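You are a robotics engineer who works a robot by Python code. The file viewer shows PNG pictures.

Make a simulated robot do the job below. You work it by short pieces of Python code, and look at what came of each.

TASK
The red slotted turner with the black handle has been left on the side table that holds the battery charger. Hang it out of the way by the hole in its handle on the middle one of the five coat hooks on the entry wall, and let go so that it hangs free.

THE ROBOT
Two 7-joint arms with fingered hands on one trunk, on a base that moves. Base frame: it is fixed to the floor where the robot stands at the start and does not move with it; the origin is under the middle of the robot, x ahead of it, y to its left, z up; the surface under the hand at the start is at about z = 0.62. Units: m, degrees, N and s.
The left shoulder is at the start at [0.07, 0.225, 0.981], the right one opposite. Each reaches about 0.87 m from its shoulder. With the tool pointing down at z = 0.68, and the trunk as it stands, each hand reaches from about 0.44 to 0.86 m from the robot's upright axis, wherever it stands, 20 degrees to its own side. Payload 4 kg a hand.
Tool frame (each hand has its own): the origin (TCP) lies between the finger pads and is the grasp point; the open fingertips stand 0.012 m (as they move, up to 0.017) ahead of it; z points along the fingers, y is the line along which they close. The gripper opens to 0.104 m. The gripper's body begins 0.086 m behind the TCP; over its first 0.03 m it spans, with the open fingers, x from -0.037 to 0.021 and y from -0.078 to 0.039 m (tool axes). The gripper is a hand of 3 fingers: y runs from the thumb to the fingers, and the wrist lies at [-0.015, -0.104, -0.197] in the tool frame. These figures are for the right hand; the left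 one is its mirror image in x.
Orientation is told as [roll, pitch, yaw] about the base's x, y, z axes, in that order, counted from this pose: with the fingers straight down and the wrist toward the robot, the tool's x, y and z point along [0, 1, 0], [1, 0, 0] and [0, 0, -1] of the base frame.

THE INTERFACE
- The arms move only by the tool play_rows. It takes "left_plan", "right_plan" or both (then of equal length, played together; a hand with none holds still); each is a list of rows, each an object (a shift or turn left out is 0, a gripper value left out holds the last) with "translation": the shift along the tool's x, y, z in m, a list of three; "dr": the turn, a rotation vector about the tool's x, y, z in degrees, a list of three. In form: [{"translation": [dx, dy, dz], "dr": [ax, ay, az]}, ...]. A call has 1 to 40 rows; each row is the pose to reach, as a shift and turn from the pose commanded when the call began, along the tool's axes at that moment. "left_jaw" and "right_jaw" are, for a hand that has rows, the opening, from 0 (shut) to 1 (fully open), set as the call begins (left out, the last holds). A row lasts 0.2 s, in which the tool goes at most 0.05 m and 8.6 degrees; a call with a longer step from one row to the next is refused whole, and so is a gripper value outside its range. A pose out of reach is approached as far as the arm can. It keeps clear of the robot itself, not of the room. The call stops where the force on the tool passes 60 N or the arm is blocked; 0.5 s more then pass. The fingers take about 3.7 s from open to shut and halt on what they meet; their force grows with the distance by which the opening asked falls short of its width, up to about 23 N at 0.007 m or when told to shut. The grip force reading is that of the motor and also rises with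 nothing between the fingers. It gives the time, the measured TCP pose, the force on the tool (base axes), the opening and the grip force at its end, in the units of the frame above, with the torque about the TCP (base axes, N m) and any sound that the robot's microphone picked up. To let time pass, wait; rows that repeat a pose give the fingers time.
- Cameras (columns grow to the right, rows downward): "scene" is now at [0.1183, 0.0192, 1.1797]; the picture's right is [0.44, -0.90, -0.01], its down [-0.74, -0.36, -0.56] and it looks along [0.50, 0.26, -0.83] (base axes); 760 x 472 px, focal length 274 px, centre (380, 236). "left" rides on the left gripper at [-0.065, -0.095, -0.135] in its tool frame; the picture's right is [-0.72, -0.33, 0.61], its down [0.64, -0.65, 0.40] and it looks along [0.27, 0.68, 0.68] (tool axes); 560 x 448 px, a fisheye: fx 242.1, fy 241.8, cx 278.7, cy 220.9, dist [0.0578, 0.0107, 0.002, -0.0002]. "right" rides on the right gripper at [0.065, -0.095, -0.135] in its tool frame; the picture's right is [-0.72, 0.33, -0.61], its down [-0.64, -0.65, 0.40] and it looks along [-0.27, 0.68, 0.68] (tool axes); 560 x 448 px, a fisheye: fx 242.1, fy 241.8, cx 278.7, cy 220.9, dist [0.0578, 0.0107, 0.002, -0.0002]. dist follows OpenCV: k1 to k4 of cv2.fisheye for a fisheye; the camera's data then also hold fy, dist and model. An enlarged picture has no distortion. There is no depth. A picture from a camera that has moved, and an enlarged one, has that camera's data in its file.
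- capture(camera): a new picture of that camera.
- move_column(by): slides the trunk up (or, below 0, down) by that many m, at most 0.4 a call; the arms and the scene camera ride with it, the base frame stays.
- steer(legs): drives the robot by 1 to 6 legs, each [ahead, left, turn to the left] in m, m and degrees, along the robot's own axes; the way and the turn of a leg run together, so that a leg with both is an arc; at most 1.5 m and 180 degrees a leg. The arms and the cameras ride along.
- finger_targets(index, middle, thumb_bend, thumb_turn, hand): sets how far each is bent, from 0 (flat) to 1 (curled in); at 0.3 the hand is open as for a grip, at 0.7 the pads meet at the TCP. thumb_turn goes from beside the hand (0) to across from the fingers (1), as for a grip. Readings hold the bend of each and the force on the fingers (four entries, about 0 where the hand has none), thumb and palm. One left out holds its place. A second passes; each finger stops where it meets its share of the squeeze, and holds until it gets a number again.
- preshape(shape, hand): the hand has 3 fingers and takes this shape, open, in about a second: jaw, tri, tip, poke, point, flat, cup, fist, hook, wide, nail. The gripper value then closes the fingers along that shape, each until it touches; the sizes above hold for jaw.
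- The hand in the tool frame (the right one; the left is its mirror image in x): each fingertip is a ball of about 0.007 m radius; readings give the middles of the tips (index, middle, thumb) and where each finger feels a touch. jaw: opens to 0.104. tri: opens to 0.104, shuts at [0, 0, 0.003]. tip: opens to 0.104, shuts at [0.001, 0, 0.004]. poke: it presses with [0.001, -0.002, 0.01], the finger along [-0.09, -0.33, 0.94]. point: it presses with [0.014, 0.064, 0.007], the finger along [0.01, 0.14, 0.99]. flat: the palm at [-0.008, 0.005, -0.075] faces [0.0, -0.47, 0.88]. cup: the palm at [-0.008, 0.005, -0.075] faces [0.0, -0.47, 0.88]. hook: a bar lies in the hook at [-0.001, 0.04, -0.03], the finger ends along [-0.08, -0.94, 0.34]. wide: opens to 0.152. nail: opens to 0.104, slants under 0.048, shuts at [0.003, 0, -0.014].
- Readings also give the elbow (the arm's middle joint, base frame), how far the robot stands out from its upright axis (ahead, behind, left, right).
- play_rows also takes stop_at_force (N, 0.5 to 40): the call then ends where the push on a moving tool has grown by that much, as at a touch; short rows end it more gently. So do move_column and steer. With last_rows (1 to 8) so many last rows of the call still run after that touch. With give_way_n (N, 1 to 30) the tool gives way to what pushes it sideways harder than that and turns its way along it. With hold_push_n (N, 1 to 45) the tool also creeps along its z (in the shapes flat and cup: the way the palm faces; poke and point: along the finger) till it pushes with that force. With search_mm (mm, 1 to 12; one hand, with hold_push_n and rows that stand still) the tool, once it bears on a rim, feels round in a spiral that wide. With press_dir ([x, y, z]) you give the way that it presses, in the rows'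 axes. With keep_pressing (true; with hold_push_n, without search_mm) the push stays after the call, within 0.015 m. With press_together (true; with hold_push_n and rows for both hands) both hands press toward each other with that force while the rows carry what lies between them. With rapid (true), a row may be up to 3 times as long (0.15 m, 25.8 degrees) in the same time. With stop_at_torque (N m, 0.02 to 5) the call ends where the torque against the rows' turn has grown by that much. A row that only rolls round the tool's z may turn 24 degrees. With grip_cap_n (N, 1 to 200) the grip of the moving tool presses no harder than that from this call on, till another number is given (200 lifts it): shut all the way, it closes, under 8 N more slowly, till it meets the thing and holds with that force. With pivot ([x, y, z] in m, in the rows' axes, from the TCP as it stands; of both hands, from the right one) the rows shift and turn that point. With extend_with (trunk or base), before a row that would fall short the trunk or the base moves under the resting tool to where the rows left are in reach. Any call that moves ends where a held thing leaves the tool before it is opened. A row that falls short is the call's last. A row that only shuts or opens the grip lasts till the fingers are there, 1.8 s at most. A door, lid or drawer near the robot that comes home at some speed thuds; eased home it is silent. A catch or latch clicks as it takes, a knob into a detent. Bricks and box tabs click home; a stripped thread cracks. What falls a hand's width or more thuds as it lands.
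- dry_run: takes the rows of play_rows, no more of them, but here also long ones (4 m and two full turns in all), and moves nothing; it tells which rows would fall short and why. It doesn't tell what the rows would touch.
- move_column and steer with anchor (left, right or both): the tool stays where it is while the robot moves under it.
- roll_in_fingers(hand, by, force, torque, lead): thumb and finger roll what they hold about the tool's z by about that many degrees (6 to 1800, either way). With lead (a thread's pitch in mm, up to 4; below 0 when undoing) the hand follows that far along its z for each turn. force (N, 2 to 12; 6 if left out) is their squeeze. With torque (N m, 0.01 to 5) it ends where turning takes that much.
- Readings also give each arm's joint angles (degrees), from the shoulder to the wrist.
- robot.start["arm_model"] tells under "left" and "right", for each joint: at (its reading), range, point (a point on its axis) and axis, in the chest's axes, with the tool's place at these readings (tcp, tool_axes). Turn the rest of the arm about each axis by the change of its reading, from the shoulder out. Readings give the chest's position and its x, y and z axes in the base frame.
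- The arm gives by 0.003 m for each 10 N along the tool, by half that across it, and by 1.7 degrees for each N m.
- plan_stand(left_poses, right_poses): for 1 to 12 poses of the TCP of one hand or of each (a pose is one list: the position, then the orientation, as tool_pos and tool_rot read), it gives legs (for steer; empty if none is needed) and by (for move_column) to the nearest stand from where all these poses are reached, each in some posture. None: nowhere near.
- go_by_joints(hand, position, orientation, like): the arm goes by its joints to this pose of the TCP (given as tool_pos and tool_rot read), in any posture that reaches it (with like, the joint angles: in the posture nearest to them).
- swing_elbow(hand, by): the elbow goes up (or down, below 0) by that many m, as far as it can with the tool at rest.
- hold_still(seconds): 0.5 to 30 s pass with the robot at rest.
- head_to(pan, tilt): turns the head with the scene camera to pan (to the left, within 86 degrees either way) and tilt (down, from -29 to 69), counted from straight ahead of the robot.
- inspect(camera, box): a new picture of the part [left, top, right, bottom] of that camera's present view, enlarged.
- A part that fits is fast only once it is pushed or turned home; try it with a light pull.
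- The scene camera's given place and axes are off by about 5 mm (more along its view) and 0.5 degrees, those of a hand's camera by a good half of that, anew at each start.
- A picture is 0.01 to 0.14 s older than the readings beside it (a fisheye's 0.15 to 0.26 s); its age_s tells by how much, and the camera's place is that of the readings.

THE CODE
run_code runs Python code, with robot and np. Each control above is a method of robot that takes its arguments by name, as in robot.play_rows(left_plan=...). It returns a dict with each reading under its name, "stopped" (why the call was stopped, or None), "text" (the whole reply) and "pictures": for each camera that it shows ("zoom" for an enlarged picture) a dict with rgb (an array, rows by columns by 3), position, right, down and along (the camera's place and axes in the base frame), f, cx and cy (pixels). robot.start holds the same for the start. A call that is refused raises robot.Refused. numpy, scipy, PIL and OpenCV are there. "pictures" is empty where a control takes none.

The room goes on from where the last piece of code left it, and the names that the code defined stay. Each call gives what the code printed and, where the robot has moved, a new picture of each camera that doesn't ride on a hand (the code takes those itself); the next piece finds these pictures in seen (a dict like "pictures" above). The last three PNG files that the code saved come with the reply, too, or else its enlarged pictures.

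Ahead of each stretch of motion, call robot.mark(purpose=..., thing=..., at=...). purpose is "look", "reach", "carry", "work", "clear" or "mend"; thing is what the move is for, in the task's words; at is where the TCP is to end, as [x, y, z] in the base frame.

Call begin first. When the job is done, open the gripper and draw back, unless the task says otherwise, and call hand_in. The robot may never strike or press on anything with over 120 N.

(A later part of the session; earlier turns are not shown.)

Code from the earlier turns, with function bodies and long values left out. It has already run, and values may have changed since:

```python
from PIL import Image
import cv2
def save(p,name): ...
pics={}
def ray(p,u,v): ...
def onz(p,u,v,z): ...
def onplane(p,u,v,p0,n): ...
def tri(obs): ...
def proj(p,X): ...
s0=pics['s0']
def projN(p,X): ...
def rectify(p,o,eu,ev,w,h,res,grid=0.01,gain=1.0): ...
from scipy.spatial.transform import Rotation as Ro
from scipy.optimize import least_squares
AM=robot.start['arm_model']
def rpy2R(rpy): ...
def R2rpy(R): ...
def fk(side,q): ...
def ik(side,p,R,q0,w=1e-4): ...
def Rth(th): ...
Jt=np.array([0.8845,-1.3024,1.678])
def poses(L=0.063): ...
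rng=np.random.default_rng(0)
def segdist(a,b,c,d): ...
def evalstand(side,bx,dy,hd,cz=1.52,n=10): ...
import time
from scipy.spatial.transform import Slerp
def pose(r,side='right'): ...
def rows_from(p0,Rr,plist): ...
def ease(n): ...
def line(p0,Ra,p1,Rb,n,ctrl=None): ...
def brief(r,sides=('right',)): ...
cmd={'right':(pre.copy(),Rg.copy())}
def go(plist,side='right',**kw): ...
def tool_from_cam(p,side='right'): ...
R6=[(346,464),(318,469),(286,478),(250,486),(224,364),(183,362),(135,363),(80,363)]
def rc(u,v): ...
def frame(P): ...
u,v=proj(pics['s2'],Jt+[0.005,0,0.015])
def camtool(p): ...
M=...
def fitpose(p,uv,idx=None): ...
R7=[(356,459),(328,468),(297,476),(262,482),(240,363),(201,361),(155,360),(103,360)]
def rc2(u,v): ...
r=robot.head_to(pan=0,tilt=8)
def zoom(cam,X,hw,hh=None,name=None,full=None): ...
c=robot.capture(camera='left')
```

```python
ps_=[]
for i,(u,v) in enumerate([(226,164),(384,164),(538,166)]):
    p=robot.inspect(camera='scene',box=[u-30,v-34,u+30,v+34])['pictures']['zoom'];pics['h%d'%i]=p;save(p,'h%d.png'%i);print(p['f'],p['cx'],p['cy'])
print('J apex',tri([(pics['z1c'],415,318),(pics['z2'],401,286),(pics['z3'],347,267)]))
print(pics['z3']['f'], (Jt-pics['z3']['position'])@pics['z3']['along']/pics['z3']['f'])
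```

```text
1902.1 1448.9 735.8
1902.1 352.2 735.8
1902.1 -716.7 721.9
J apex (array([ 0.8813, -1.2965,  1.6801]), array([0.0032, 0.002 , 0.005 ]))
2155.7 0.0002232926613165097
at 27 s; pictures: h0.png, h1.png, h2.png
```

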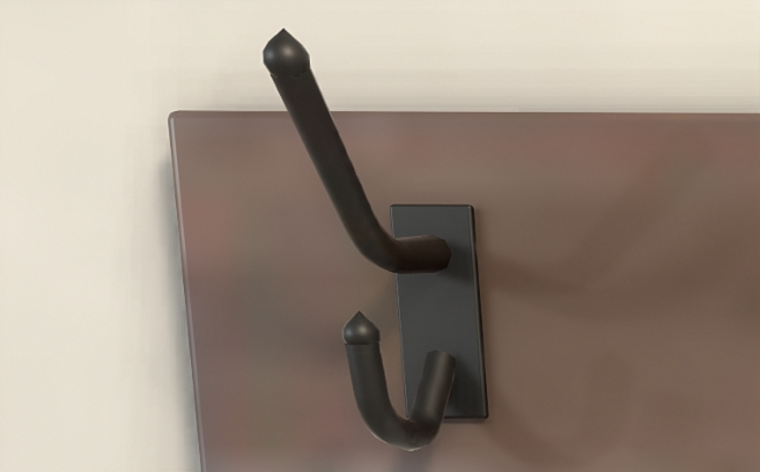

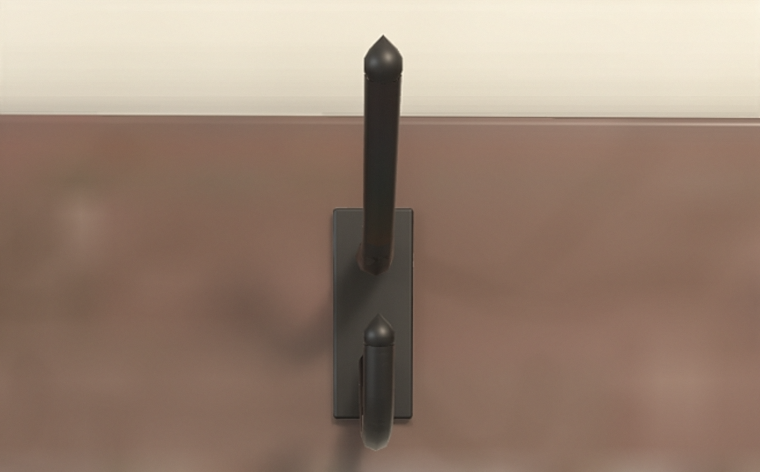

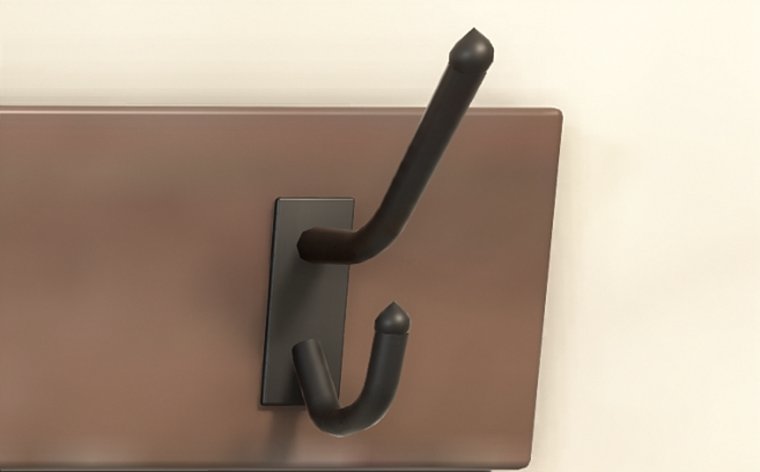

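```python
im=rectify(pics['z2'],[0.930,-1.3005,1.715],[-1,0,0],[0,0,-1],0.07,0.08,0.0001,grid=0.005,gain=1.6)
im2=rectify(pics['z1c'],[0.930,-1.3005,1.715],[-1,0,0],[0,0,-1],0.07,0.08,0.0001,grid=0.005,gain=1.6)
Image.fromarray(np.hstack([im,im2])).save('prof.png')
```

```text
at 27 s; pictures: prof.png
```

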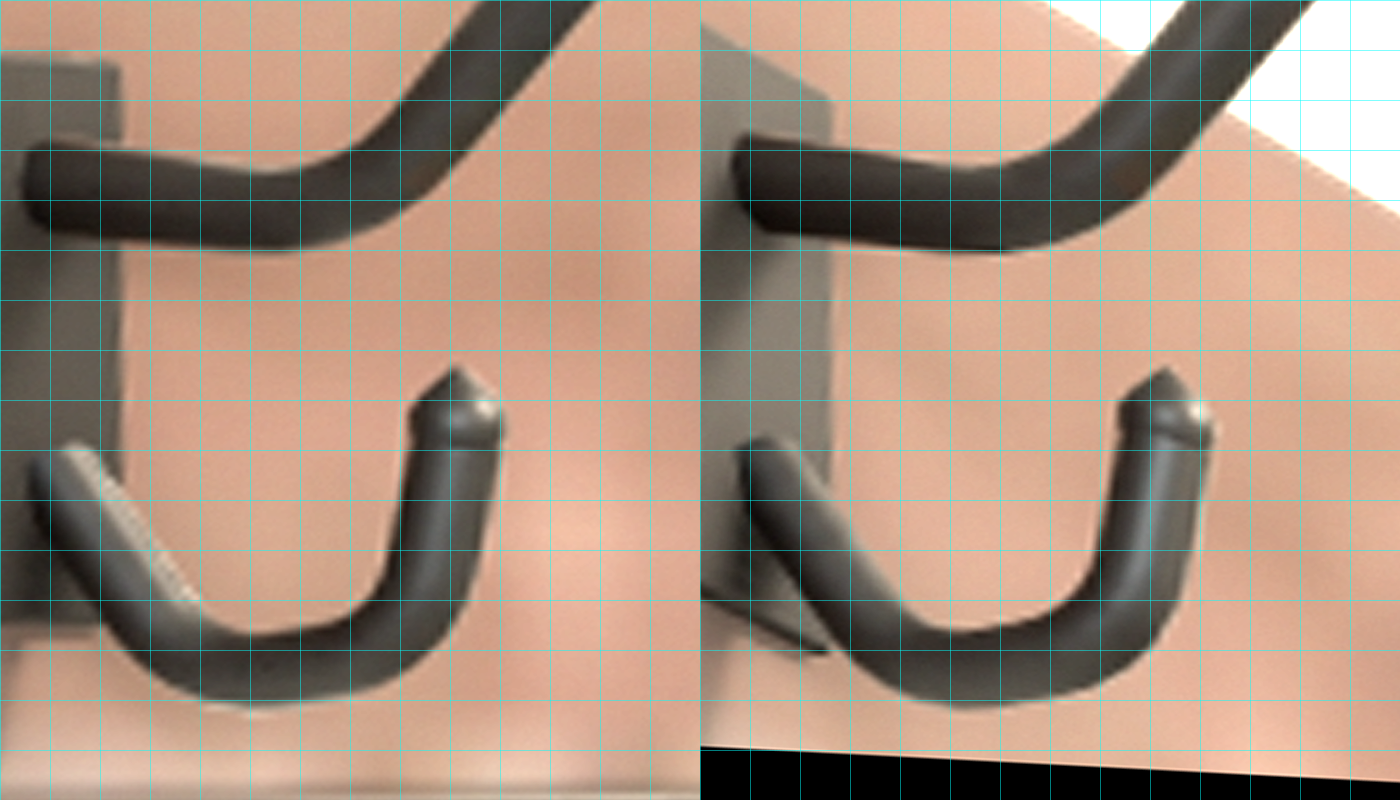

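```python
from scipy.optimize import minimize
YH=-1.2955
Jt=np.array([0.883,YH,1.683])
Rc=np.array(r['chest axes']).T;pc=np.array(r['chest position'])+Rc[:,2]*0.13
print(pc)
# spheres on the left hand (tool frame)
SL=np.array([[0,0.06,0,0.02],[0,-0.06,0,0.016],[0,0.055,-0.04,0.025],[0,-0.055,-0.05,0.02],[0.005,0.01,-0.09,0.035],[0.008,-0.05,-0.11,0.04],[0.012,-0.08,-0.16,0.05],[0.015,-0.104,-0.197,0.06],[-0.072,-0.105,-0.145,0.03]])
def hookdist(P):
    dw=0.94-P[:,0]
    lo=np.array([0.855,YH-0.285,1.645]);hi=np.array([0.95,YH+0.285,1.75])
    db=np.linalg.norm(np.maximum(0,np.maximum(lo-P,P-hi)),axis=1)
    return np.minimum(dw,db)
mask=np.zeros((448,560),np.uint8);cv2.circle(mask,(279,221),262,255,-1);mask[:8]=0;mask[-8:]=0
cv2.fillPoly(mask,[np.array([(0,200),(55,215),(110,185),(205,165),(280,205),(275,240),(340,340),(330,365),(280,355),(180,300),(160,335),(105,375),(90,448),(0,448)])],0)
dm=cv2.distanceTransform(mask,cv2.DIST_L2,5)-cv2.distanceTransform(255-mask,cv2.DIST_L2,5)
from scipy.ndimage import map_coordinates
camL=dict(pics['left0']);p0_,R0_=pose(robot.start,'left');camL['position']=R0_.T@(camL['position']-p0_)
for k in ('right','down','along'): camL[k]=R0_.T@camL[k]
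qL0=np.array(r['left_joint angles']);rgL=np.array(AM['left']['range'])
T=Jt+[0.005,0,-0.012]
def evalL(q):
    p,R,pts=fk('left',q);p=pc+Rc@p;R=Rc@R;pts=pts@Rc.T+pc
    cam=p+R@camL['position'];d=cam-T;dist=np.linalg.norm(d)
    az=np.degrees(np.arctan2(-d[0],d[1]));el=np.degrees(np.arcsin(d[2]/dist))
    S=p+SL[:,:3]@R.T;rad=SL[:,3]
    fa=pts[3]+(pts[5]-pts[3])*np.linspace(0,1,5)[:,None];S=np.vstack([S,fa]);rad=np.r_[rad,[0.06]*5]
    cw=(hookdist(S)-rad).min();cr=(S[:,1]-rad-(YH+0.075)).min()
    uv=proj(camL,R.T@(T-p));uc=np.clip(uv,[0,0],[559,447]);m=map_coordinates(dm,[[uc[1]],[uc[0]]],order=1)[0]-np.linalg.norm(uv-uc)
    return dict(p=p,R=R,dist=dist,az=az,el=el,cw=cw,cr=cr,uv=uv,m=m,elbow=pts[3])
def costL(q):
    e=evalL(q);h=lambda x:max(0,x)**2
    return np.sum(((q-qL0)/100)**2)+((e['az']-19)/4)**2+(e['el']/6)**2+h((e['dist']-0.27)/0.04)+h((0.045-e['cw'])/0.004)+h((0.06-e['cr'])/0.006)+h((55-e['m'])/10)
out=[]
for k in range(14):
    q0=np.clip(np.array([70,60,40,70,40,-40,30])+rng.normal(size=7)*[25,25,40,25,70,50,80],rgL[:,0]+12,rgL[:,1]-12)
    s=minimize(lambda x:costL(x*50),q0/50,method='L-BFGS-B',bounds=list(zip((rgL[:,0]+12)/50,(rgL[:,1]-12)/50)),options={'maxiter':120})
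    out.append((s.fun,s.x*50))
out.sort(key=lambda a:a[0])
for f_,q in out[:8]:
    e=evalL(q);print(round(f_,2),q.round(),e['p'].round(3),R2rpy(e['R']).round(),{k:np.round(e[k],3) for k in ('dist','az','el','cw','cr','uv','m','elbow')})
```

```text
[ 0.2446 -1.2939  1.512 ]
1.61 [ 45.  55.  -6. 105.  93. -71.  98.] [ 0.824 -1.141  1.544] [-79.  34.   4.] {'dist': np.float64(0.291), 'az': np.float64(21.014), 'el': np.float64(-0.367), 'cw': np.float64(0.045), 'cr': np.float64(0.06), 'uv': array([483.186, 221.609]), 'm': np.float64(57.891), 'elbow': array([ 0.522, -0.826,  1.412])}
8.4 [ 52.  84. -22. 107. -30.  72. -47.] [ 0.71  -1.129  1.614] [ 167.   78. -102.] {'dist': np.float64(0.338), 'az': np.float64(19.455), 'el': np.float64(0.844), 'cw': np.float64(0.055), 'cr': np.float64(0.059), 'uv': array([487.866, 232.37 ]), 'm': np.float64(53.134), 'elbow': array([ 0.449, -0.763,  1.536])}
9.35 [ -41.  133.   38.  106. -100.  -77.   65.] [ 0.746 -1.085  1.758] [170.  14. -93.] {'dist': np.float64(0.351), 'az': np.float64(16.14), 'el': np.float64(-4.733), 'cw': np.float64(0.056), 'cr': np.float64(0.058), 'uv': array([309.782,  59.46 ]), 'm': np.float64(52.46), 'elbow': array([ 0.417, -0.819,  1.688])}
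18.43 [  52.   45.   10.   79.   94. -103.   -4.] [ 0.823 -1.022  1.502] [-33. -14. -41.] {'dist': np.float64(0.404), 'az': np.float64(21.527), 'el': np.float64(-6.938), 'cw': np.float64(0.043), 'cr': np.float64(0.14), 'uv': array([319.343,  41.516]), 'm': np.float64(34.516), 'elbow': array([ 0.565, -0.87 ,  1.411])}
21.34 [ 74.  16.  43.  90.  78. -97. -20.] [ 0.807 -1.09   1.744] [ -5. -67. -64.] {'dist': np.float64(0.39), 'az': np.float64(30.916), 'el': np.float64(5.948), 'cw': np.float64(0.042), 'cr': np.float64(0.09), 'uv': array([369.131, 297.899]), 'm': np.float64(46.708), 'elbow': array([ 0.643, -1.024,  1.456])}
22.38 [ 89. 101. -70. 108.  46.  60.  -4.] [ 0.715 -1.09   1.774] [ 112.  -16. -146.] {'dist': np.float64(0.369), 'az': np.float64(28.782), 'el': np.float64(-4.475), 'cw': np.float64(0.076), 'cr': np.float64(0.078), 'uv': array([506.357, 251.041]), 'm': np.float64(33.225), 'elbow': array([ 0.391, -0.763,  1.623])}
25.39 [ 66.  26.  46.  73. 110. -83. -80.] [ 0.838 -0.964  1.761] [ 111.  -53. -159.] {'dist': np.float64(0.435), 'az': np.float64(15.354), 'el': np.float64(-6.654), 'cw': np.float64(0.043), 'cr': np.float64(0.2), 'uv': array([505.06 , 232.444]), 'm': np.float64(35.94), 'elbow': array([ 0.622, -0.96 ,  1.432])}
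28.64 [  31.   74.  -15.  102. -143.  -70.   52.] [ 0.687 -0.984  1.726] [-154.   -3.  -72.] {'dist': np.float64(0.452), 'az': np.float64(15.323), 'el': np.float64(-5.344), 'cw': np.float64(0.098), 'cr': np.float64(0.16), 'uv': array([195.476,  51.829]), 'm': np.float64(44.829), 'elbow': array([ 0.436, -0.764,  1.449])}
at 27 s; pictures: none, as the robot has not moved
```

```python
robot.mark(purpose='carry',thing='red slotted turner',at=[0.817,-1.2955,1.694])
r=robot.move_column(by=0.13);brief(r,('right','left'));print(r['trunk travel left (down, up)'],r['chest position'],r['chest axes'])
time.sleep(0.3)
zoom('scene',Jt+[0.005,0,0.015],30,34,'z4')
print({k:v for k,v in pics['z4'].items() if k!='rgb'})
```

```text
stopped None clock 29.1
  right tool_pos [0.7768, -1.1805, 1.2966]
  right tool_rot [-0.1, -0.2, 10.6]
  right force [0.2, -0.6, -0.1]
  right moment [-0.08, 0.01, 0.03]
  right gripper_width 0.0157
  right grip_force 22.6
  right finger forces [14.2, 8.4, 0.0, 0.0, 22.5, 0.0]
  right fingertips [[0.0069, 0.0139, 0.0037], [-0.0101, 0.0146, 0.0037], [0.0017, -0.0166, 0.0039]]
  right joint angles [62.9, 13.9, -52.1, 100.3, 28.1, -99.2, 64.5]
  left tool_pos [0.6259, -0.9351, 1.3976]
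  left tool_rot [0.2, 0.2, 0.5]
  left force [0.0, 0.2, -0.6]
  left moment [-0.04, 0.01, 0.01]
  left gripper_width 0.1035
  left grip_force 0.1
  left finger forces [0.0, 0.1, 0.0, 0.1, 0.0, 0.0]
  left fingertips [[-0.0064, 0.0581, 0.0032], [0.0109, 0.059, 0.0038], [-0.0006, -0.0594, 0.0022]]
  left joint angles [-2.1, 65.2, 35.1, 141.2, 72.6, -100.2, 33.9]
  * right_touch [[0.0068, 0.0104, 0.0037], [-0.0109, 0.0112, 0.0042], [0.001, -0.0121, 0.0034]]
[-0.926, 0.014] [0.2454, -1.2934, 1.5115] [[0.9999, 0.0081, -0.0126], [-0.0082, 1.0, -0.0019], [0.0126, 0.0021, 0.9999]]
{'position': array([ 0.395 , -1.2923,  1.7824]), 'right': array([ 0.0072, -1.    ,  0.002 ]), 'down': array([-0.1517, -0.003 , -0.9884]), 'along': array([ 0.9884,  0.0068, -0.1517]), 'f': 1902.1, 'cx': 352.2, 'cy': 201.3, 'age_s': 0.112}
at 29 s; pictures: scene, z4.png
```

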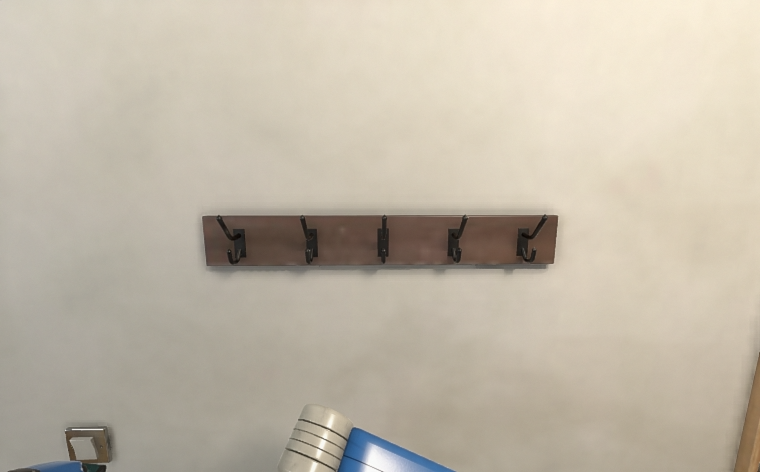

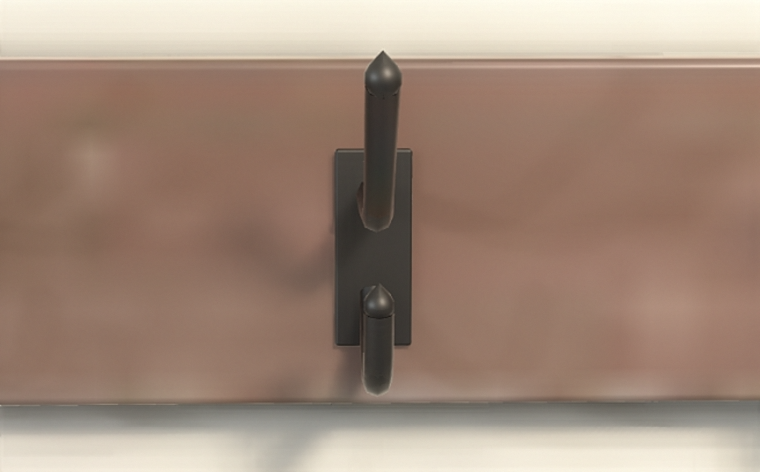

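```python
print('J apex',tri([(pics['h1'],379,313),(pics['z4'],379,283)]))
print('U apex',tri([(pics['h1'],384,35),(pics['z4'],383,50)]))
print('plate',tri([(pics['h1'],333,209),(pics['z4'],335,149)]),tri([(pics['h1'],413,209),(pics['z4'],412,149)]))
cmd['right']=pose(r,'right');cmd['left']=pose(r,'left')
stage=np.array([0.783,-1.2955,1.693]);Rs=Rth(0)
N=28
def bez(P,s):
    P=np.array(P,float)
    while len(P)>1: P=(1-s)*P[:-1]+s*P[1:]
    return P[0]
sl=Slerp([0,1],Ro.from_matrix([cmd['right'][1],Rs]))
def sm(x): x=np.clip(x,0,1);return 0.3*x+0.7*(3*x*x-2*x**3)
PR=[(bez([cmd['right'][0],[0.785,-1.27,1.38],[0.775,-1.2955,1.58],stage],sm(i/N)),sl(min(1,sm(i/N/0.85))).as_matrix()) for i in range(1,N+1)]
eL=evalL(out[0][1]);pL=eL['p']+[-0.002,0.008,0];RL=Ro.from_matrix(eL['R']).as_matrix()
sl2=Slerp([0,1],Ro.from_matrix([cmd['left'][1],RL]))
PL=[(bez([cmd['left'][0],[0.78,-0.96,1.48],pL],sm((i-10)/(N-10))),sl2(min(1,sm((i-10)/(N-10)))).as_matrix()) for i in range(1,N+1)]
TP=np.array([[x,0,0.003,0.013] for x in np.arange(-0.065,0.16,0.02)]+[[x,y,0.018,0.012] for x in (0.17,0.21,0.255) for y in (-0.03,0,0.03)])
for i,((a,Ra),(b,Rb)) in enumerate(zip(PR,PL)):
    A=a+TP[:,:3]@Ra.T;B=b+SL[:,:3]@Rb.T
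    d=(np.linalg.norm(A[:,None]-B[None],axis=2)-TP[:,3,None]-SL[None,:,3]).min()
    if i%2: print(i,round(d,3),'blade',A[-2].round(3),'wall',round((hookdist(A)-TP[:,3]).min(),3),round((hookdist(B)-SL[:,3]).min(),3))
rr=rows_from(*cmd['right'],PR);rl=rows_from(*cmd['left'],PL)
print(robot.dry_run(right_plan=rr,left_plan=rl)['text'])
Jt=np.array([0.883,YH,1.683])
print(robot.dry_run(right_plan=rows_from(*cmd['right'],PR+poses(0.066)))['text'])
```

```text
J apex (array([ 0.8868, -1.2959,  1.6852]), array([0.0001, 0.0001]))
U apex (array([ 0.8643, -1.2965,  1.7481]), array([0., 0.]))
plate (array([ 0.9275, -1.2836,  1.7156]), array([0.0002, 0.0002])) (array([ 0.9276, -1.3053,  1.7156]), array([0.0002, 0.0002]))
1 0.08 blade [ 0.717 -0.941  1.286] wall 0.134 0.234
3 0.068 blade [ 0.696 -0.96   1.301] wall 0.128 0.234
5 0.053 blade [ 0.67  -0.986  1.322] wall 0.12 0.234
7 0.053 blade [ 0.64  -1.018  1.35 ] wall 0.111 0.234
9 0.084 blade [ 0.61  -1.057  1.384] wall 0.103 0.234
11 0.109 blade [ 0.583 -1.099  1.423] wall 0.096 0.216
13 0.131 blade [ 0.56  -1.143  1.465] wall 0.091 0.187
15 0.176 blade [ 0.543 -1.186  1.509] wall 0.087 0.153
17 0.215 blade [ 0.532 -1.225  1.55 ] wall 0.068 0.121
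19 0.223 blade [ 0.527 -1.257  1.588] wall 0.03 0.093
21 0.223 blade [ 0.526 -1.282  1.62 ] wall 0.001 0.072
23 0.203 blade [ 0.526 -1.295  1.646] wall -0.004 0.058
25 0.18 blade [ 0.527 -1.295  1.664] wall -0.005 0.05
27 0.166 blade [ 0.528 -1.296  1.675] wall -0.006 0.047
every row is in reach
left fingertips at the last pose, as now bent (base frame): [[0.872, -1.134, 1.518], [0.863, -1.133, 1.503], [0.771, -1.14, 1.578]]
right fingertips at the last pose, as now bent (base frame): [[0.774, -1.284, 1.69], [0.791, -1.283, 1.69], [0.78, -1.315, 1.691]]
every row is in reach
right fingertips at the last pose, as now bent (base frame): [[0.898, -1.284, 1.583], [0.898, -1.283, 1.6], [0.897, -1.315, 1.588]]
at 29 s; pictures: scene
```

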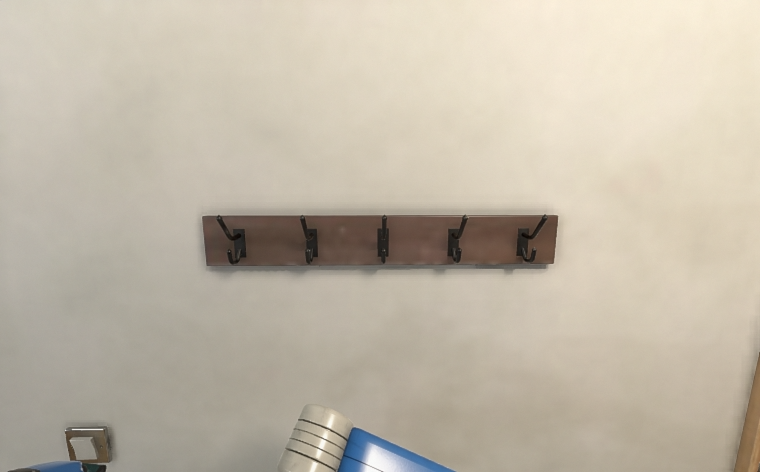

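```python
r=robot.play_rows(right_plan=rr,left_plan=rl);brief(r,('right','left'));print(r['trunk travel left (down, up)'],r['chest position'])
cmd['right']=PR[-1];cmd['left']=PL[-1]
Jt=np.array([0.8868,-1.2959,1.6852])
time.sleep(0.4)
c=robot.capture(camera='right');pics['r9']=c['pictures']['right']
c=robot.capture(camera='left');pics['l9']=c['pictures']['left']
Image.fromarray(np.hstack([pics['r9']['rgb'],pics['l9']['rgb']])).save('rl.png')
zoom('scene',Jt+[0.0,0,0.01],30,34,'z5')
zoom('left',Jt+[-0.015,0,0.0],55,55,'zl9')
print(tool_from_cam(pics['r9'])[0])
```

```text
stopped None clock 35.9
  right tool_pos [0.78, -1.297, 1.6951]
  right tool_rot [0.2, 0.1, 89.9]
  right force [-0.2, -0.2, -1.8]
  right moment [-0.02, -0.04, -0.02]
  right gripper_width 0.0126
  right grip_force 22.8
  right finger forces [18.2, 3.8, 0.1, 0.0, 17.3, 0.0]
  right fingertips [[0.0025, 0.0158, 0.0042], [-0.011, 0.0063, 0.0001], [-0.0024, -0.0145, 0.0016]]
  right joint angles [104.2, 31.5, -26.4, 57.6, 101.0, -108.9, -25.8]
  left tool_pos [0.8204, -1.1335, 1.5446]
  left tool_rot [-79.2, 33.5, 4.8]
  left force [0.2, -0.4, 0.0]
  left moment [0.0, -0.02, 0.03]
  left gripper_width 0.1035
  left grip_force 0.1
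  left finger forces [0.0, 0.0, 0.1, 0.1, 0.0, 0.1]
  left fingertips [[-0.0064, 0.0581, 0.0032], [0.0109, 0.059, 0.0038], [-0.0006, -0.0594, 0.0022]]
  left joint angles [41.3, 51.6, 0.8, 105.9, 91.5, -76.9, 95.9]
  * right_touch [[0.0005, 0.013, 0.0041], [-0.0056, 0.0033, -0.0005], [-0.0027, -0.0092, 0.0024]]
  * left joints allow a turn about the tool's z of [170.0, -110.0]
  * right joints allow a turn about the tool's z of [160.0, -20.0]
[-0.926, 0.014] [0.2457, -1.2952, 1.513]
[ 0.7805 -1.2979  1.6955]
at 36 s; pictures: scene, rl.png, z5.png, zl9.png
```

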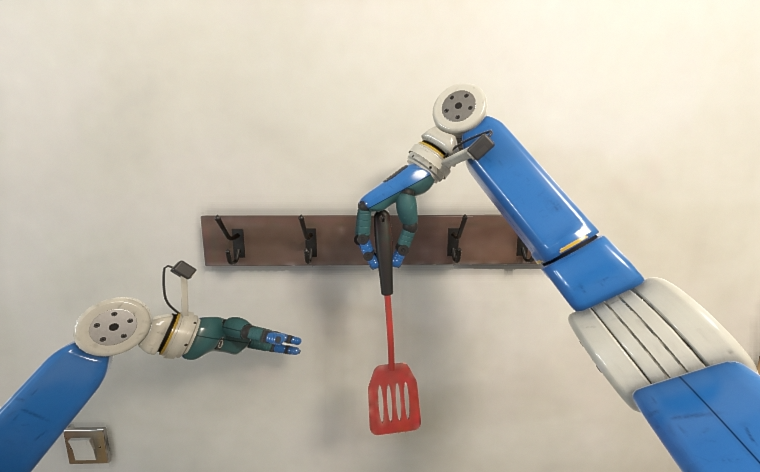

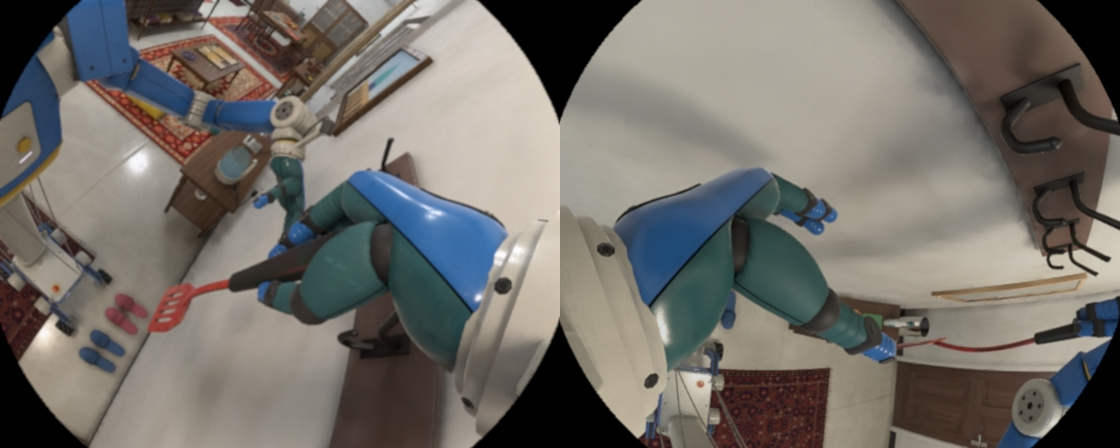

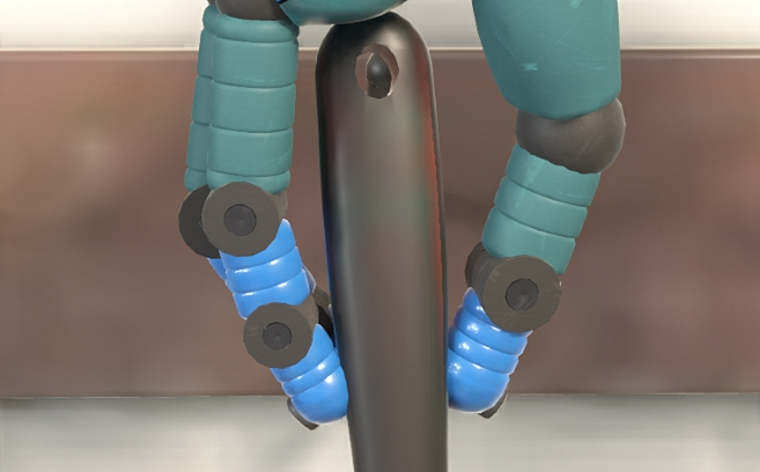

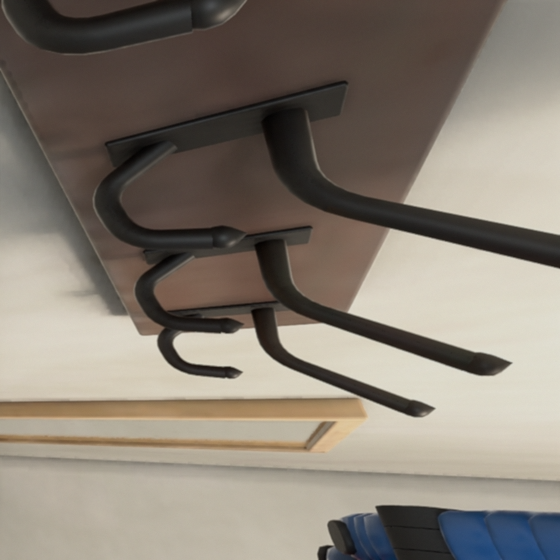

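```python
zoom('scene',[0.78,-1.298,1.675],32,36,'z6')
zoom('scene',[0.77,-1.31,1.50],45,50,'z7')
c=robot.inspect(camera='left',box=[455,285,558,365]);pics['zl10']=c['pictures']['zoom'];save(pics['zl10'],'zl10.png')
print({k:v for k,v in pics['zl10'].items() if k!='rgb'})
print(cmd['left'])
```

```text
{'position': array([ 0.7804, -1.0164,  1.6708]), 'right': array([ 0.1164, -0.7314,  0.6719]), 'down': array([-0.9074, -0.3534, -0.2275]), 'along': array([ 0.4039, -0.5832, -0.7048]), 'f': 306.4, 'cx': -97.4, 'cy': -97.4, 'age_s': 0.184}
(array([ 0.8219, -1.1331,  1.5438]), array([[-0.5577,  0.8297, -0.0248],
       [ 0.14  ,  0.0645, -0.9881],
       [-0.8182, -0.5545, -0.1521]]))
at 36 s; pictures: z6.png, z7.png, zl10.png
```

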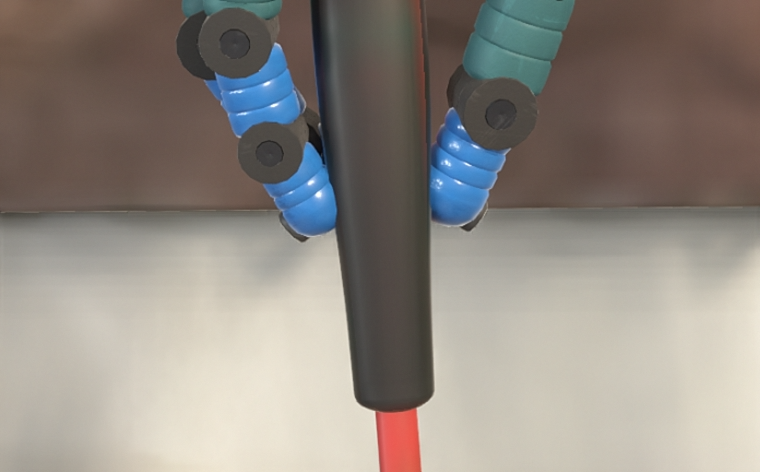

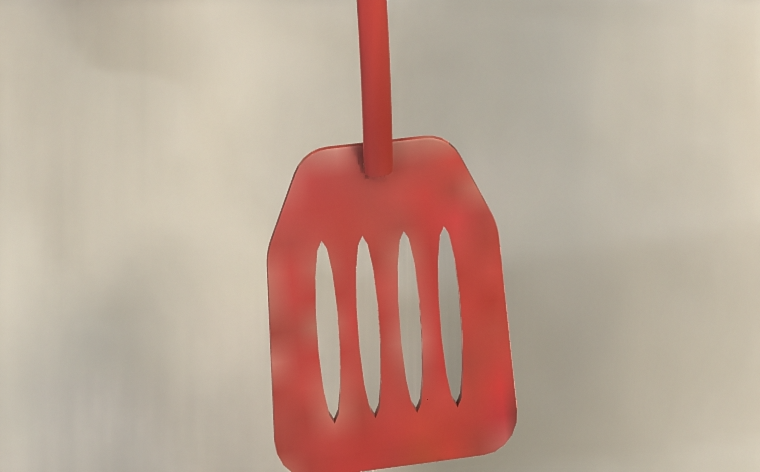

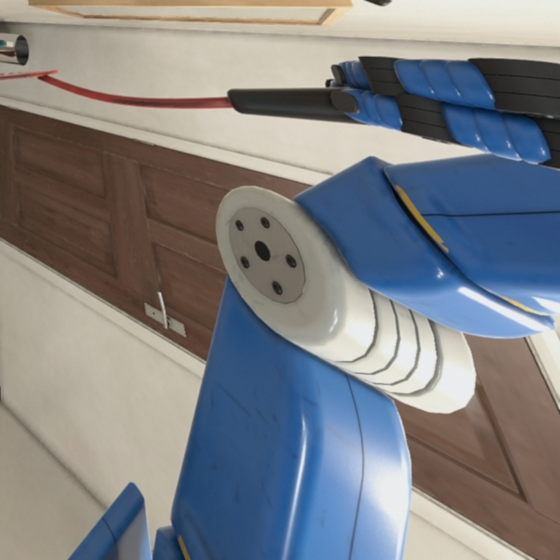

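```python
c=robot.inspect(camera='left',box=[465,308,535,356]);pics['zl11']=c['pictures']['zoom']
c=robot.inspect(camera='left',box=[330,320,500,365]);pics['zl12']=c['pictures']['zoom']
a=rectify(pics['zl11'],[0.81,-1.300,1.71],[-1,0,0],[0,0,-1],0.06,0.08,0.0001,grid=0.005,gain=1.5)
b=rectify(pics['z6'],[0.78,-1.27,1.71],[0,-1,0],[0,0,-1],0.06,0.08,0.0001,grid=0.005,gain=1.3)
Image.fromarray(np.hstack([a,b])).save('ho.png')
a=rectify(pics['l9'],[0.86,-1.305,1.72],[-1,0,0],[0,0,-1],0.15,0.32,0.0004,grid=0.02,gain=1.5)
b=rectify(seen['scene'],[0.78,-1.23,1.72],[0,-1,0],[0,0,-1],0.15,0.32,0.0004,grid=0.02,gain=1.0)
Image.fromarray(np.hstack([a,b])).save('ho2.png')
# blade pose from the scene camera
S7=[(322,241),(362,235),(404,231),(444,226),(334,422),(375,417),(417,412),(458,407)]
g=np.array([0.780,-1.2965,1.692])
def f(x):
    R=Ro.from_rotvec(np.radians(x[:3])).as_matrix()@Rth(90);o_=[]
    for m,w in zip(M,S7):
        o,d=ray(pics['z7'],*w);X=R@m+g+x[3:6]/1000-o;o_+=list((X-d*(X@d))*1000)
    return np.r_[o_,x[3:6]*0.3]
s=least_squares(f,np.zeros(6));print(s.x,np.sqrt(np.mean(s.fun**2)))
Rtur=Ro.from_rotvec(np.radians(s.x[:3])).as_matrix()@Rth(90);print(Rtur)
p,R=pose(r)
for t in r['right_fingertips']: print(p+R@np.array(t))
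print('apex by left cam',onplane(pics['zl9'],246,234,Jt,[0,1,0]))
```

```text
[-3.8102  9.4455  5.7654  1.7132 -0.6455  1.1836] 0.40987353872100174
[[-0.1604 -0.1054  0.9814]
 [-0.0743  0.9928  0.0945]
 [-0.9843 -0.0578 -0.167 ]]
[ 0.7775 -1.2812  1.6909]
[ 0.791  -1.2907  1.695 ]
[ 0.7824 -1.3115  1.6935]
apex by left cam [ 0.8835 -1.2959  1.6957]
at 36 s; pictures: ho.png, ho2.png
```

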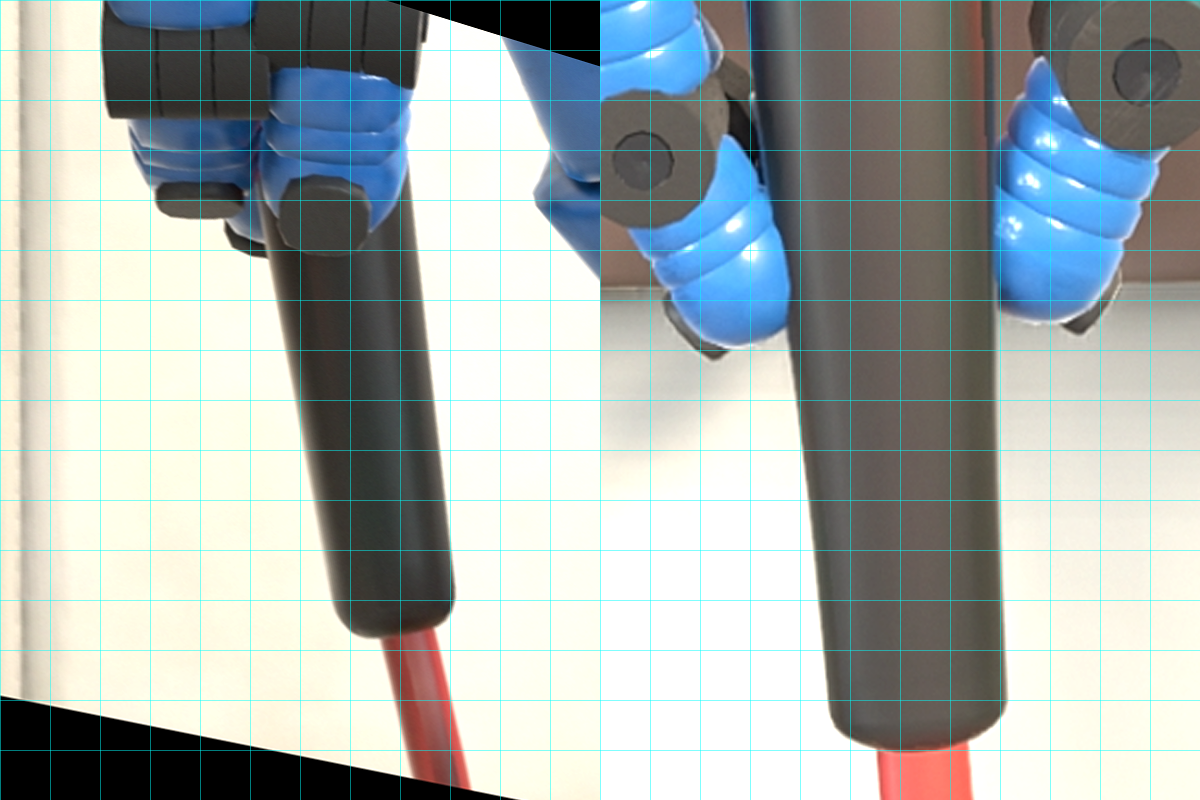

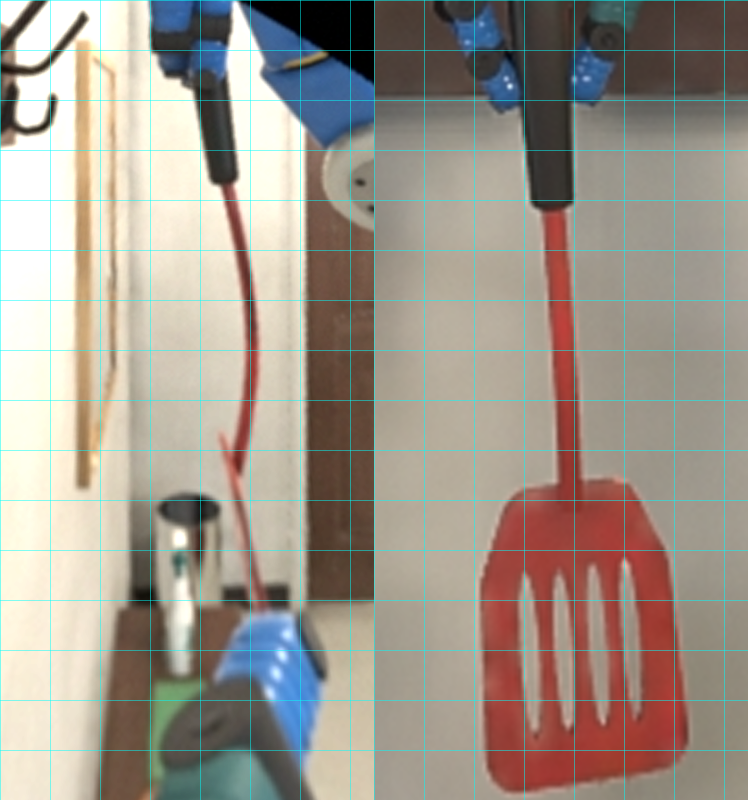

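```python
def orth(x,y):
    x=np.array(x,float);x/=np.linalg.norm(x);y=np.array(y,float);y-=x*(x@y);y/=np.linalg.norm(y);return np.array([x,y,np.cross(x,y)]).T
RH=orth([-0.151,-0.065,-0.986],[0.984,0.09,-0.157])
hs=np.array([0.7708,-1.299,1.646])
pH=hs-RH[:,0]*0.0165-RH[:,2]*0.003
print(pH,R2rpy(RH))
def RL_(th):
    c,s=np.cos(np.radians(th)),np.sin(np.radians(th));return orth([-c,0,-s],[s,0,-c])
Ja=np.array([0.8845,-1.2925,1.6945])
seq=[(pH-RH[:,2]*0.035,RH),(pH,RH)]
print(robot.dry_run(left_plan=rows_from(*cmd['left'],seq))['text'])
seq=[]
for th,h in [(0,Ja+[-0.03,0,0.008]),(0,Ja+[0,0,0.008]),(8,Ja+[0.002,0,-0.015]),(45,Ja+[0.005,0,-0.025]),(80,Ja+[0.015,0,-0.030])]:
    R=RL_(th);seq.append((h+R@np.array([0.094,0,-0.003]),R))
print(robot.dry_run(left_plan=rows_from(*cmd['left'],[cmd['left']]+seq),right_plan=rows_from(*cmd['right'],[(np.array([0.65,-1.6,1.6]),rpy2R([0,0,50]))]*6))['text'])
a=zoom('scene',pics['l9']['position'],25,25,'zc1');b=zoom('scene',pics['r9']['position'],25,25,'zc2')
print(proj(a,pics['l9']['position']),proj(b,pics['r9']['position']),a['f'],b['f'])
```

```text
[ 0.773  -1.2949  1.6621] [-92.923    9.0072   5.227 ]
every row is in reach
left fingertips at the last pose, as now bent (base frame): [[0.83, -1.294, 1.66], [0.829, -1.296, 1.643], [0.714, -1.304, 1.672]]
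every row is in reach
left fingertips at the last pose, as now bent (base frame): [[0.94, -1.293, 1.569], [0.938, -1.294, 1.552], [0.824, -1.293, 1.583]]
right fingertips at the last pose, as now bent (base frame): [[0.657, -1.589, 1.597], [0.66, -1.605, 1.601], [0.641, -1.615, 1.599]]
[379.0447 239.7345] [379.6507 237.7438] 2586.8 2586.8
at 36 s; pictures: scene, zc1.png, zc2.png
```

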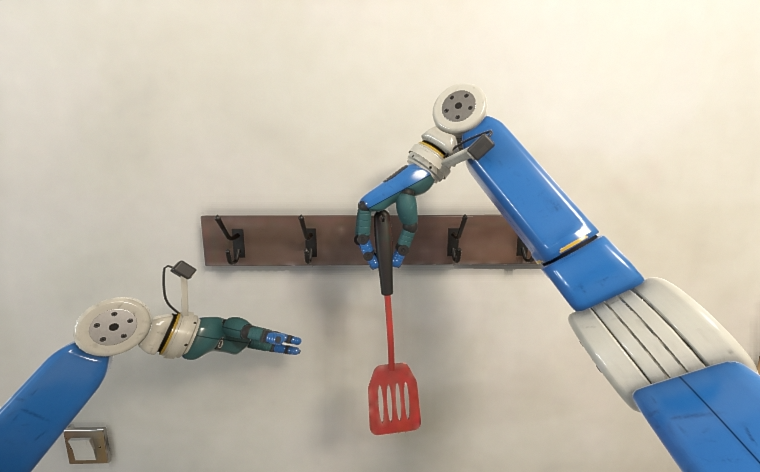

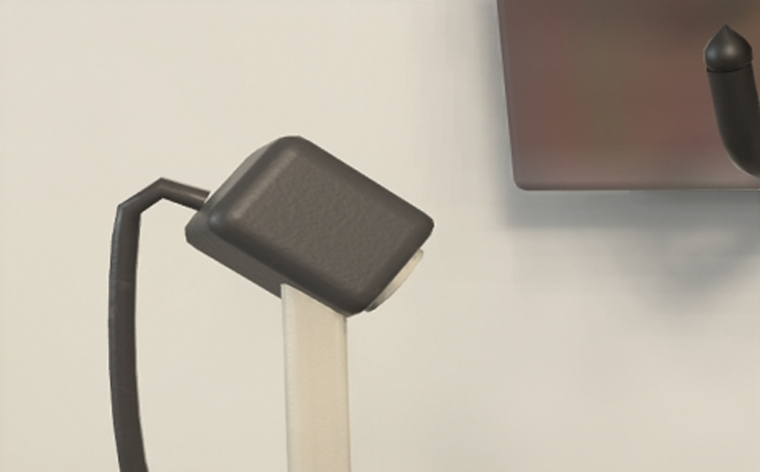

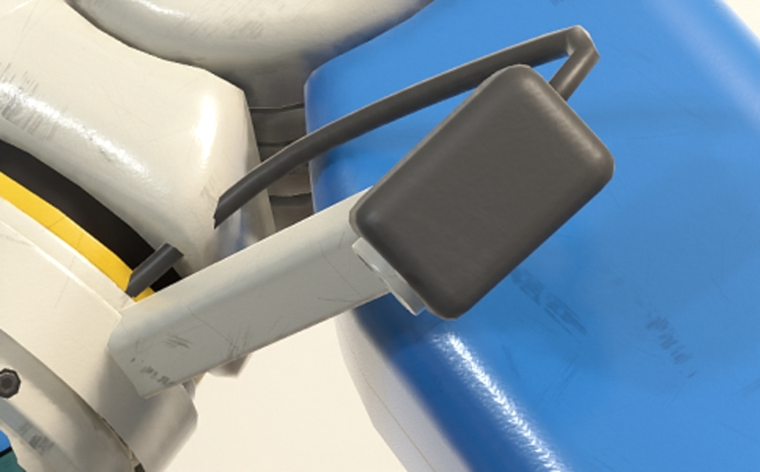

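```python
robot.mark(purpose='mend',thing='red slotted turner',at=pH.tolist())
preH=pH-RH[:,2]*0.026+RH[:,0]*0.001
r=go(line(*cmd['left'],preH,RH,9,ctrl=pH-RH[:,2]*0.09+RH[:,0]*0.015),'left',left_jaw=0.33)
time.sleep(0.4)
c=robot.capture(camera='left');pics['l13']=c['pictures']['left'];save(pics['l13'],'l13.png')
zoom('left',pH,60,60,'zl13');zoom('scene',pH+[0,0.015,0],32,36,'z8')
print(tool_from_cam(pics['l13'],'left')[0],preH)
```

```text
stopped None clock 38.1
  left tool_pos [0.7689, -1.2709, 1.6599]
  left tool_rot [-92.7, 8.7, 5.5]
  left force [1.1, -0.8, -0.5]
  left moment [-0.03, 0.0, -0.01]
  left gripper_width 0.0352
  left grip_force 0.0
  left finger forces [0.0, 0.0, 0.0, 0.0, 0.0, 0.0]
  left fingertips [[-0.0058, 0.0242, 0.0038], [0.0113, 0.024, 0.0039], [-0.0007, -0.0246, 0.0029]]
  left joint angles [51.0, 41.5, -7.6, 126.9, 58.4, -61.1, 119.8]
  * right_touch [[0.0002, 0.0125, 0.0026], [-0.006, 0.0041, -0.0014], [-0.0011, -0.0103, 0.0021]]
  * left joints allow a turn about the tool's z of [360.0, -130.0]
[ 0.7685 -1.2711  1.6628] [ 0.7703 -1.2692  1.6598]
at 38 s; pictures: scene, l13.png, zl13.png, z8.png
```

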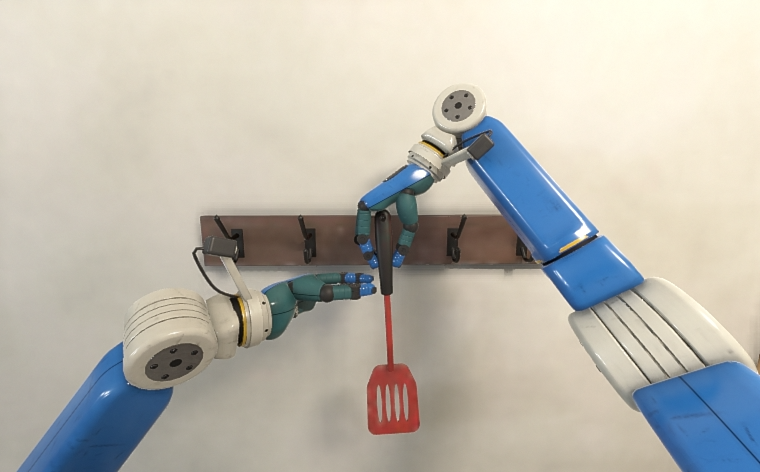

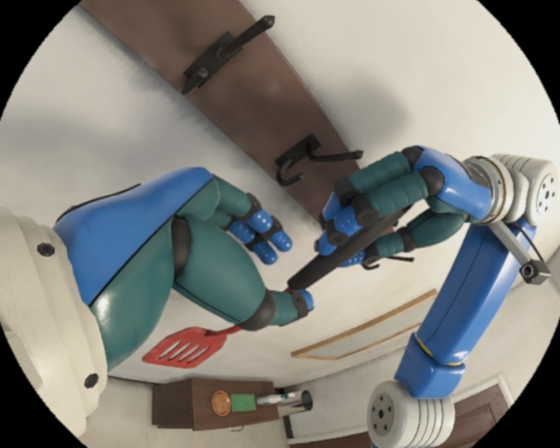

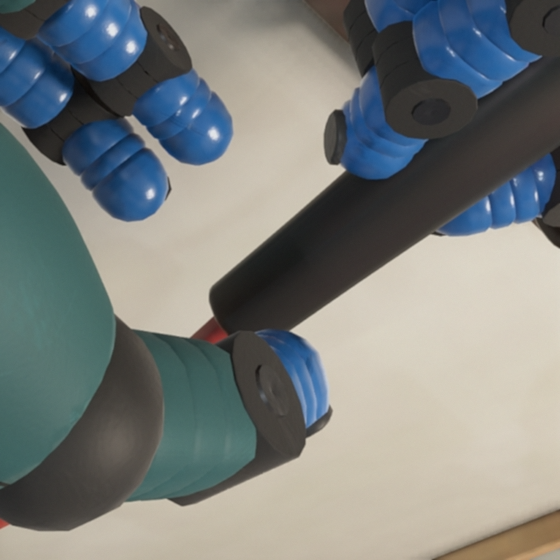

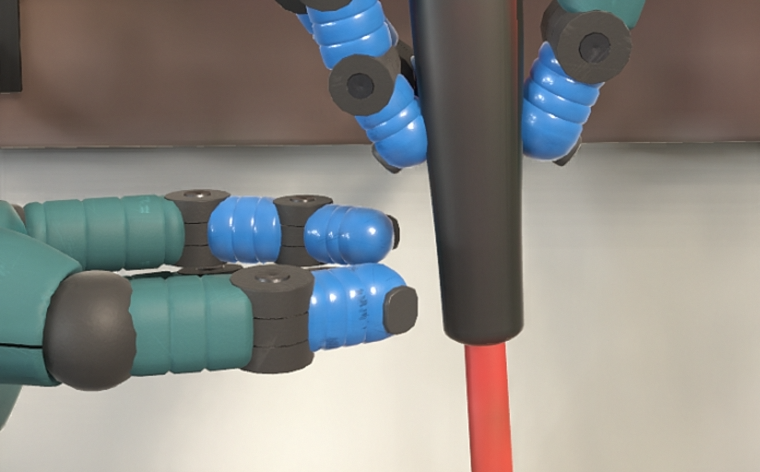

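```python
def calib(p,pairs):
    # shift the camera so that known points fall on their pixels
    q=dict(p);e=[]
    for X,uv in pairs:
        o,d=ray(p,*uv);v=np.array(X)-o;e.append(v-d*(v@d))
    q['position']=p['position']+np.mean(e,0);print('shift',np.array(e)*1000);return q
p,R=pose(r,'left');tips=[p+R@np.array(t) for t in r['left_fingertips']]
qs=calib(pics['z8'],[(tips[0],(365,235)),(tips[2],(372,305))])
ql=calib(pics['zl13'],[(tips[0],(202,135)),(tips[1],(137,189))])
X,e=tri([(qs,484,336),(ql,226,316)]);print(X,e,'tool',R.T@(X-p))
# handle axis as the meet of two planes
def plane(q,a,b):
    o,d1=ray(q,*a);_,d2=ray(q,*b);n=np.cross(d1,d2);n/=np.linalg.norm(n);return n,n@o
n1,c1=plane(qs,(477.5,200),(483.5,320))
na,ca=plane(ql,(213,285),(343,174));nb,cb=plane(ql,(291,329),(435,232));n2=(na+nb)/2;c2=(ca+cb)/2
for xx in (-0.006,0,0.011):
    Y=np.linalg.solve(np.array([n1,n2,R[:,0]]),[c1,c2,R[:,0]@p+xx]);print(R.T@(Y-p))
zoom('left',Ja,45,45,'zl14')
```

```text
shift [[1.634  3.1531 5.6205]
 [2.2966 2.9011 6.7346]]
shift [[ 3.1845  3.7642 -1.6678]
 [ 2.8437  3.6379 -1.7439]]
[ 0.7743 -1.2988  1.6453] [0.0009 0.0009] tool [0.0153 0.0049 0.0276]
[-0.006   0.0036  0.028 ]
[-0.      0.0035  0.028 ]
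[0.011  0.0035 0.0279]
at 38 s; pictures: zl14.png
```

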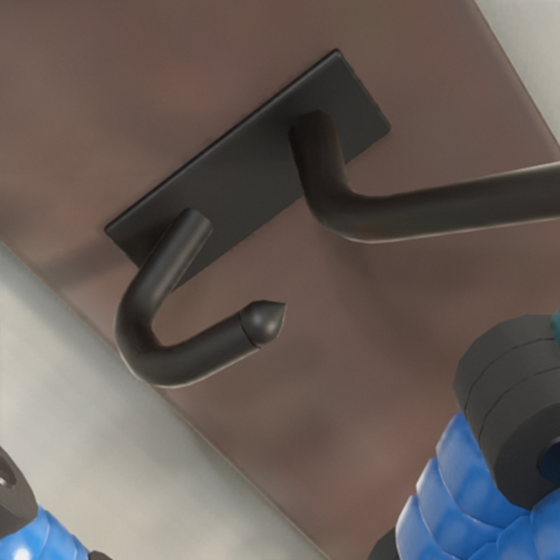

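```python
def rel(side,d,dr=(0,0,0),n=4,**kw):
    p0,Rr=cmd[side]
    return go(line(p0,Rr,p0+Rr@np.array(d),Rr@Ro.from_rotvec(np.radians(dr)).as_matrix(),n),side,**kw)
r=rel('left',[-0.003,0.0035,0.025],n=5)
time.sleep(0.4)
zoom('left',pH,60,60,'zl15');zoom('scene',pH+[0,0.005,0],32,36,'z9')
print(tool_from_cam(pics['zl15'],'left')[0],cmd['left'][0],r['right_tool_pos'])
```

```text
stopped None clock 39.7
  left tool_pos [0.7757, -1.2935, 1.6645]
  left tool_rot [-92.7, 8.7, 5.5]
  left force [-0.4, -0.4, 0.1]
  left moment [0.01, 0.02, 0.01]
  left gripper_width 0.0352
  left grip_force 0.1
  left finger forces [0.0, 0.0, 0.1, 0.1, 0.1, 0.0]
  left fingertips [[-0.0058, 0.0242, 0.0038], [0.0113, 0.024, 0.0039], [-0.0007, -0.0246, 0.0029]]
  left joint angles [54.1, 38.7, -10.9, 125.2, 54.5, -61.7, 121.6]
  * right_touch [[0.001, 0.0124, 0.0032], [-0.0059, 0.0037, -0.001], [-0.0017, -0.0109, 0.0023]]
  * left joints allow a turn about the tool's z of [360.0, -130.0]
[ 0.7749 -1.2948  1.6649] [ 0.7766 -1.2935  1.6635] [0.7805, -1.2974, 1.694]
at 40 s; pictures: scene, zl15.png, z9.png
```

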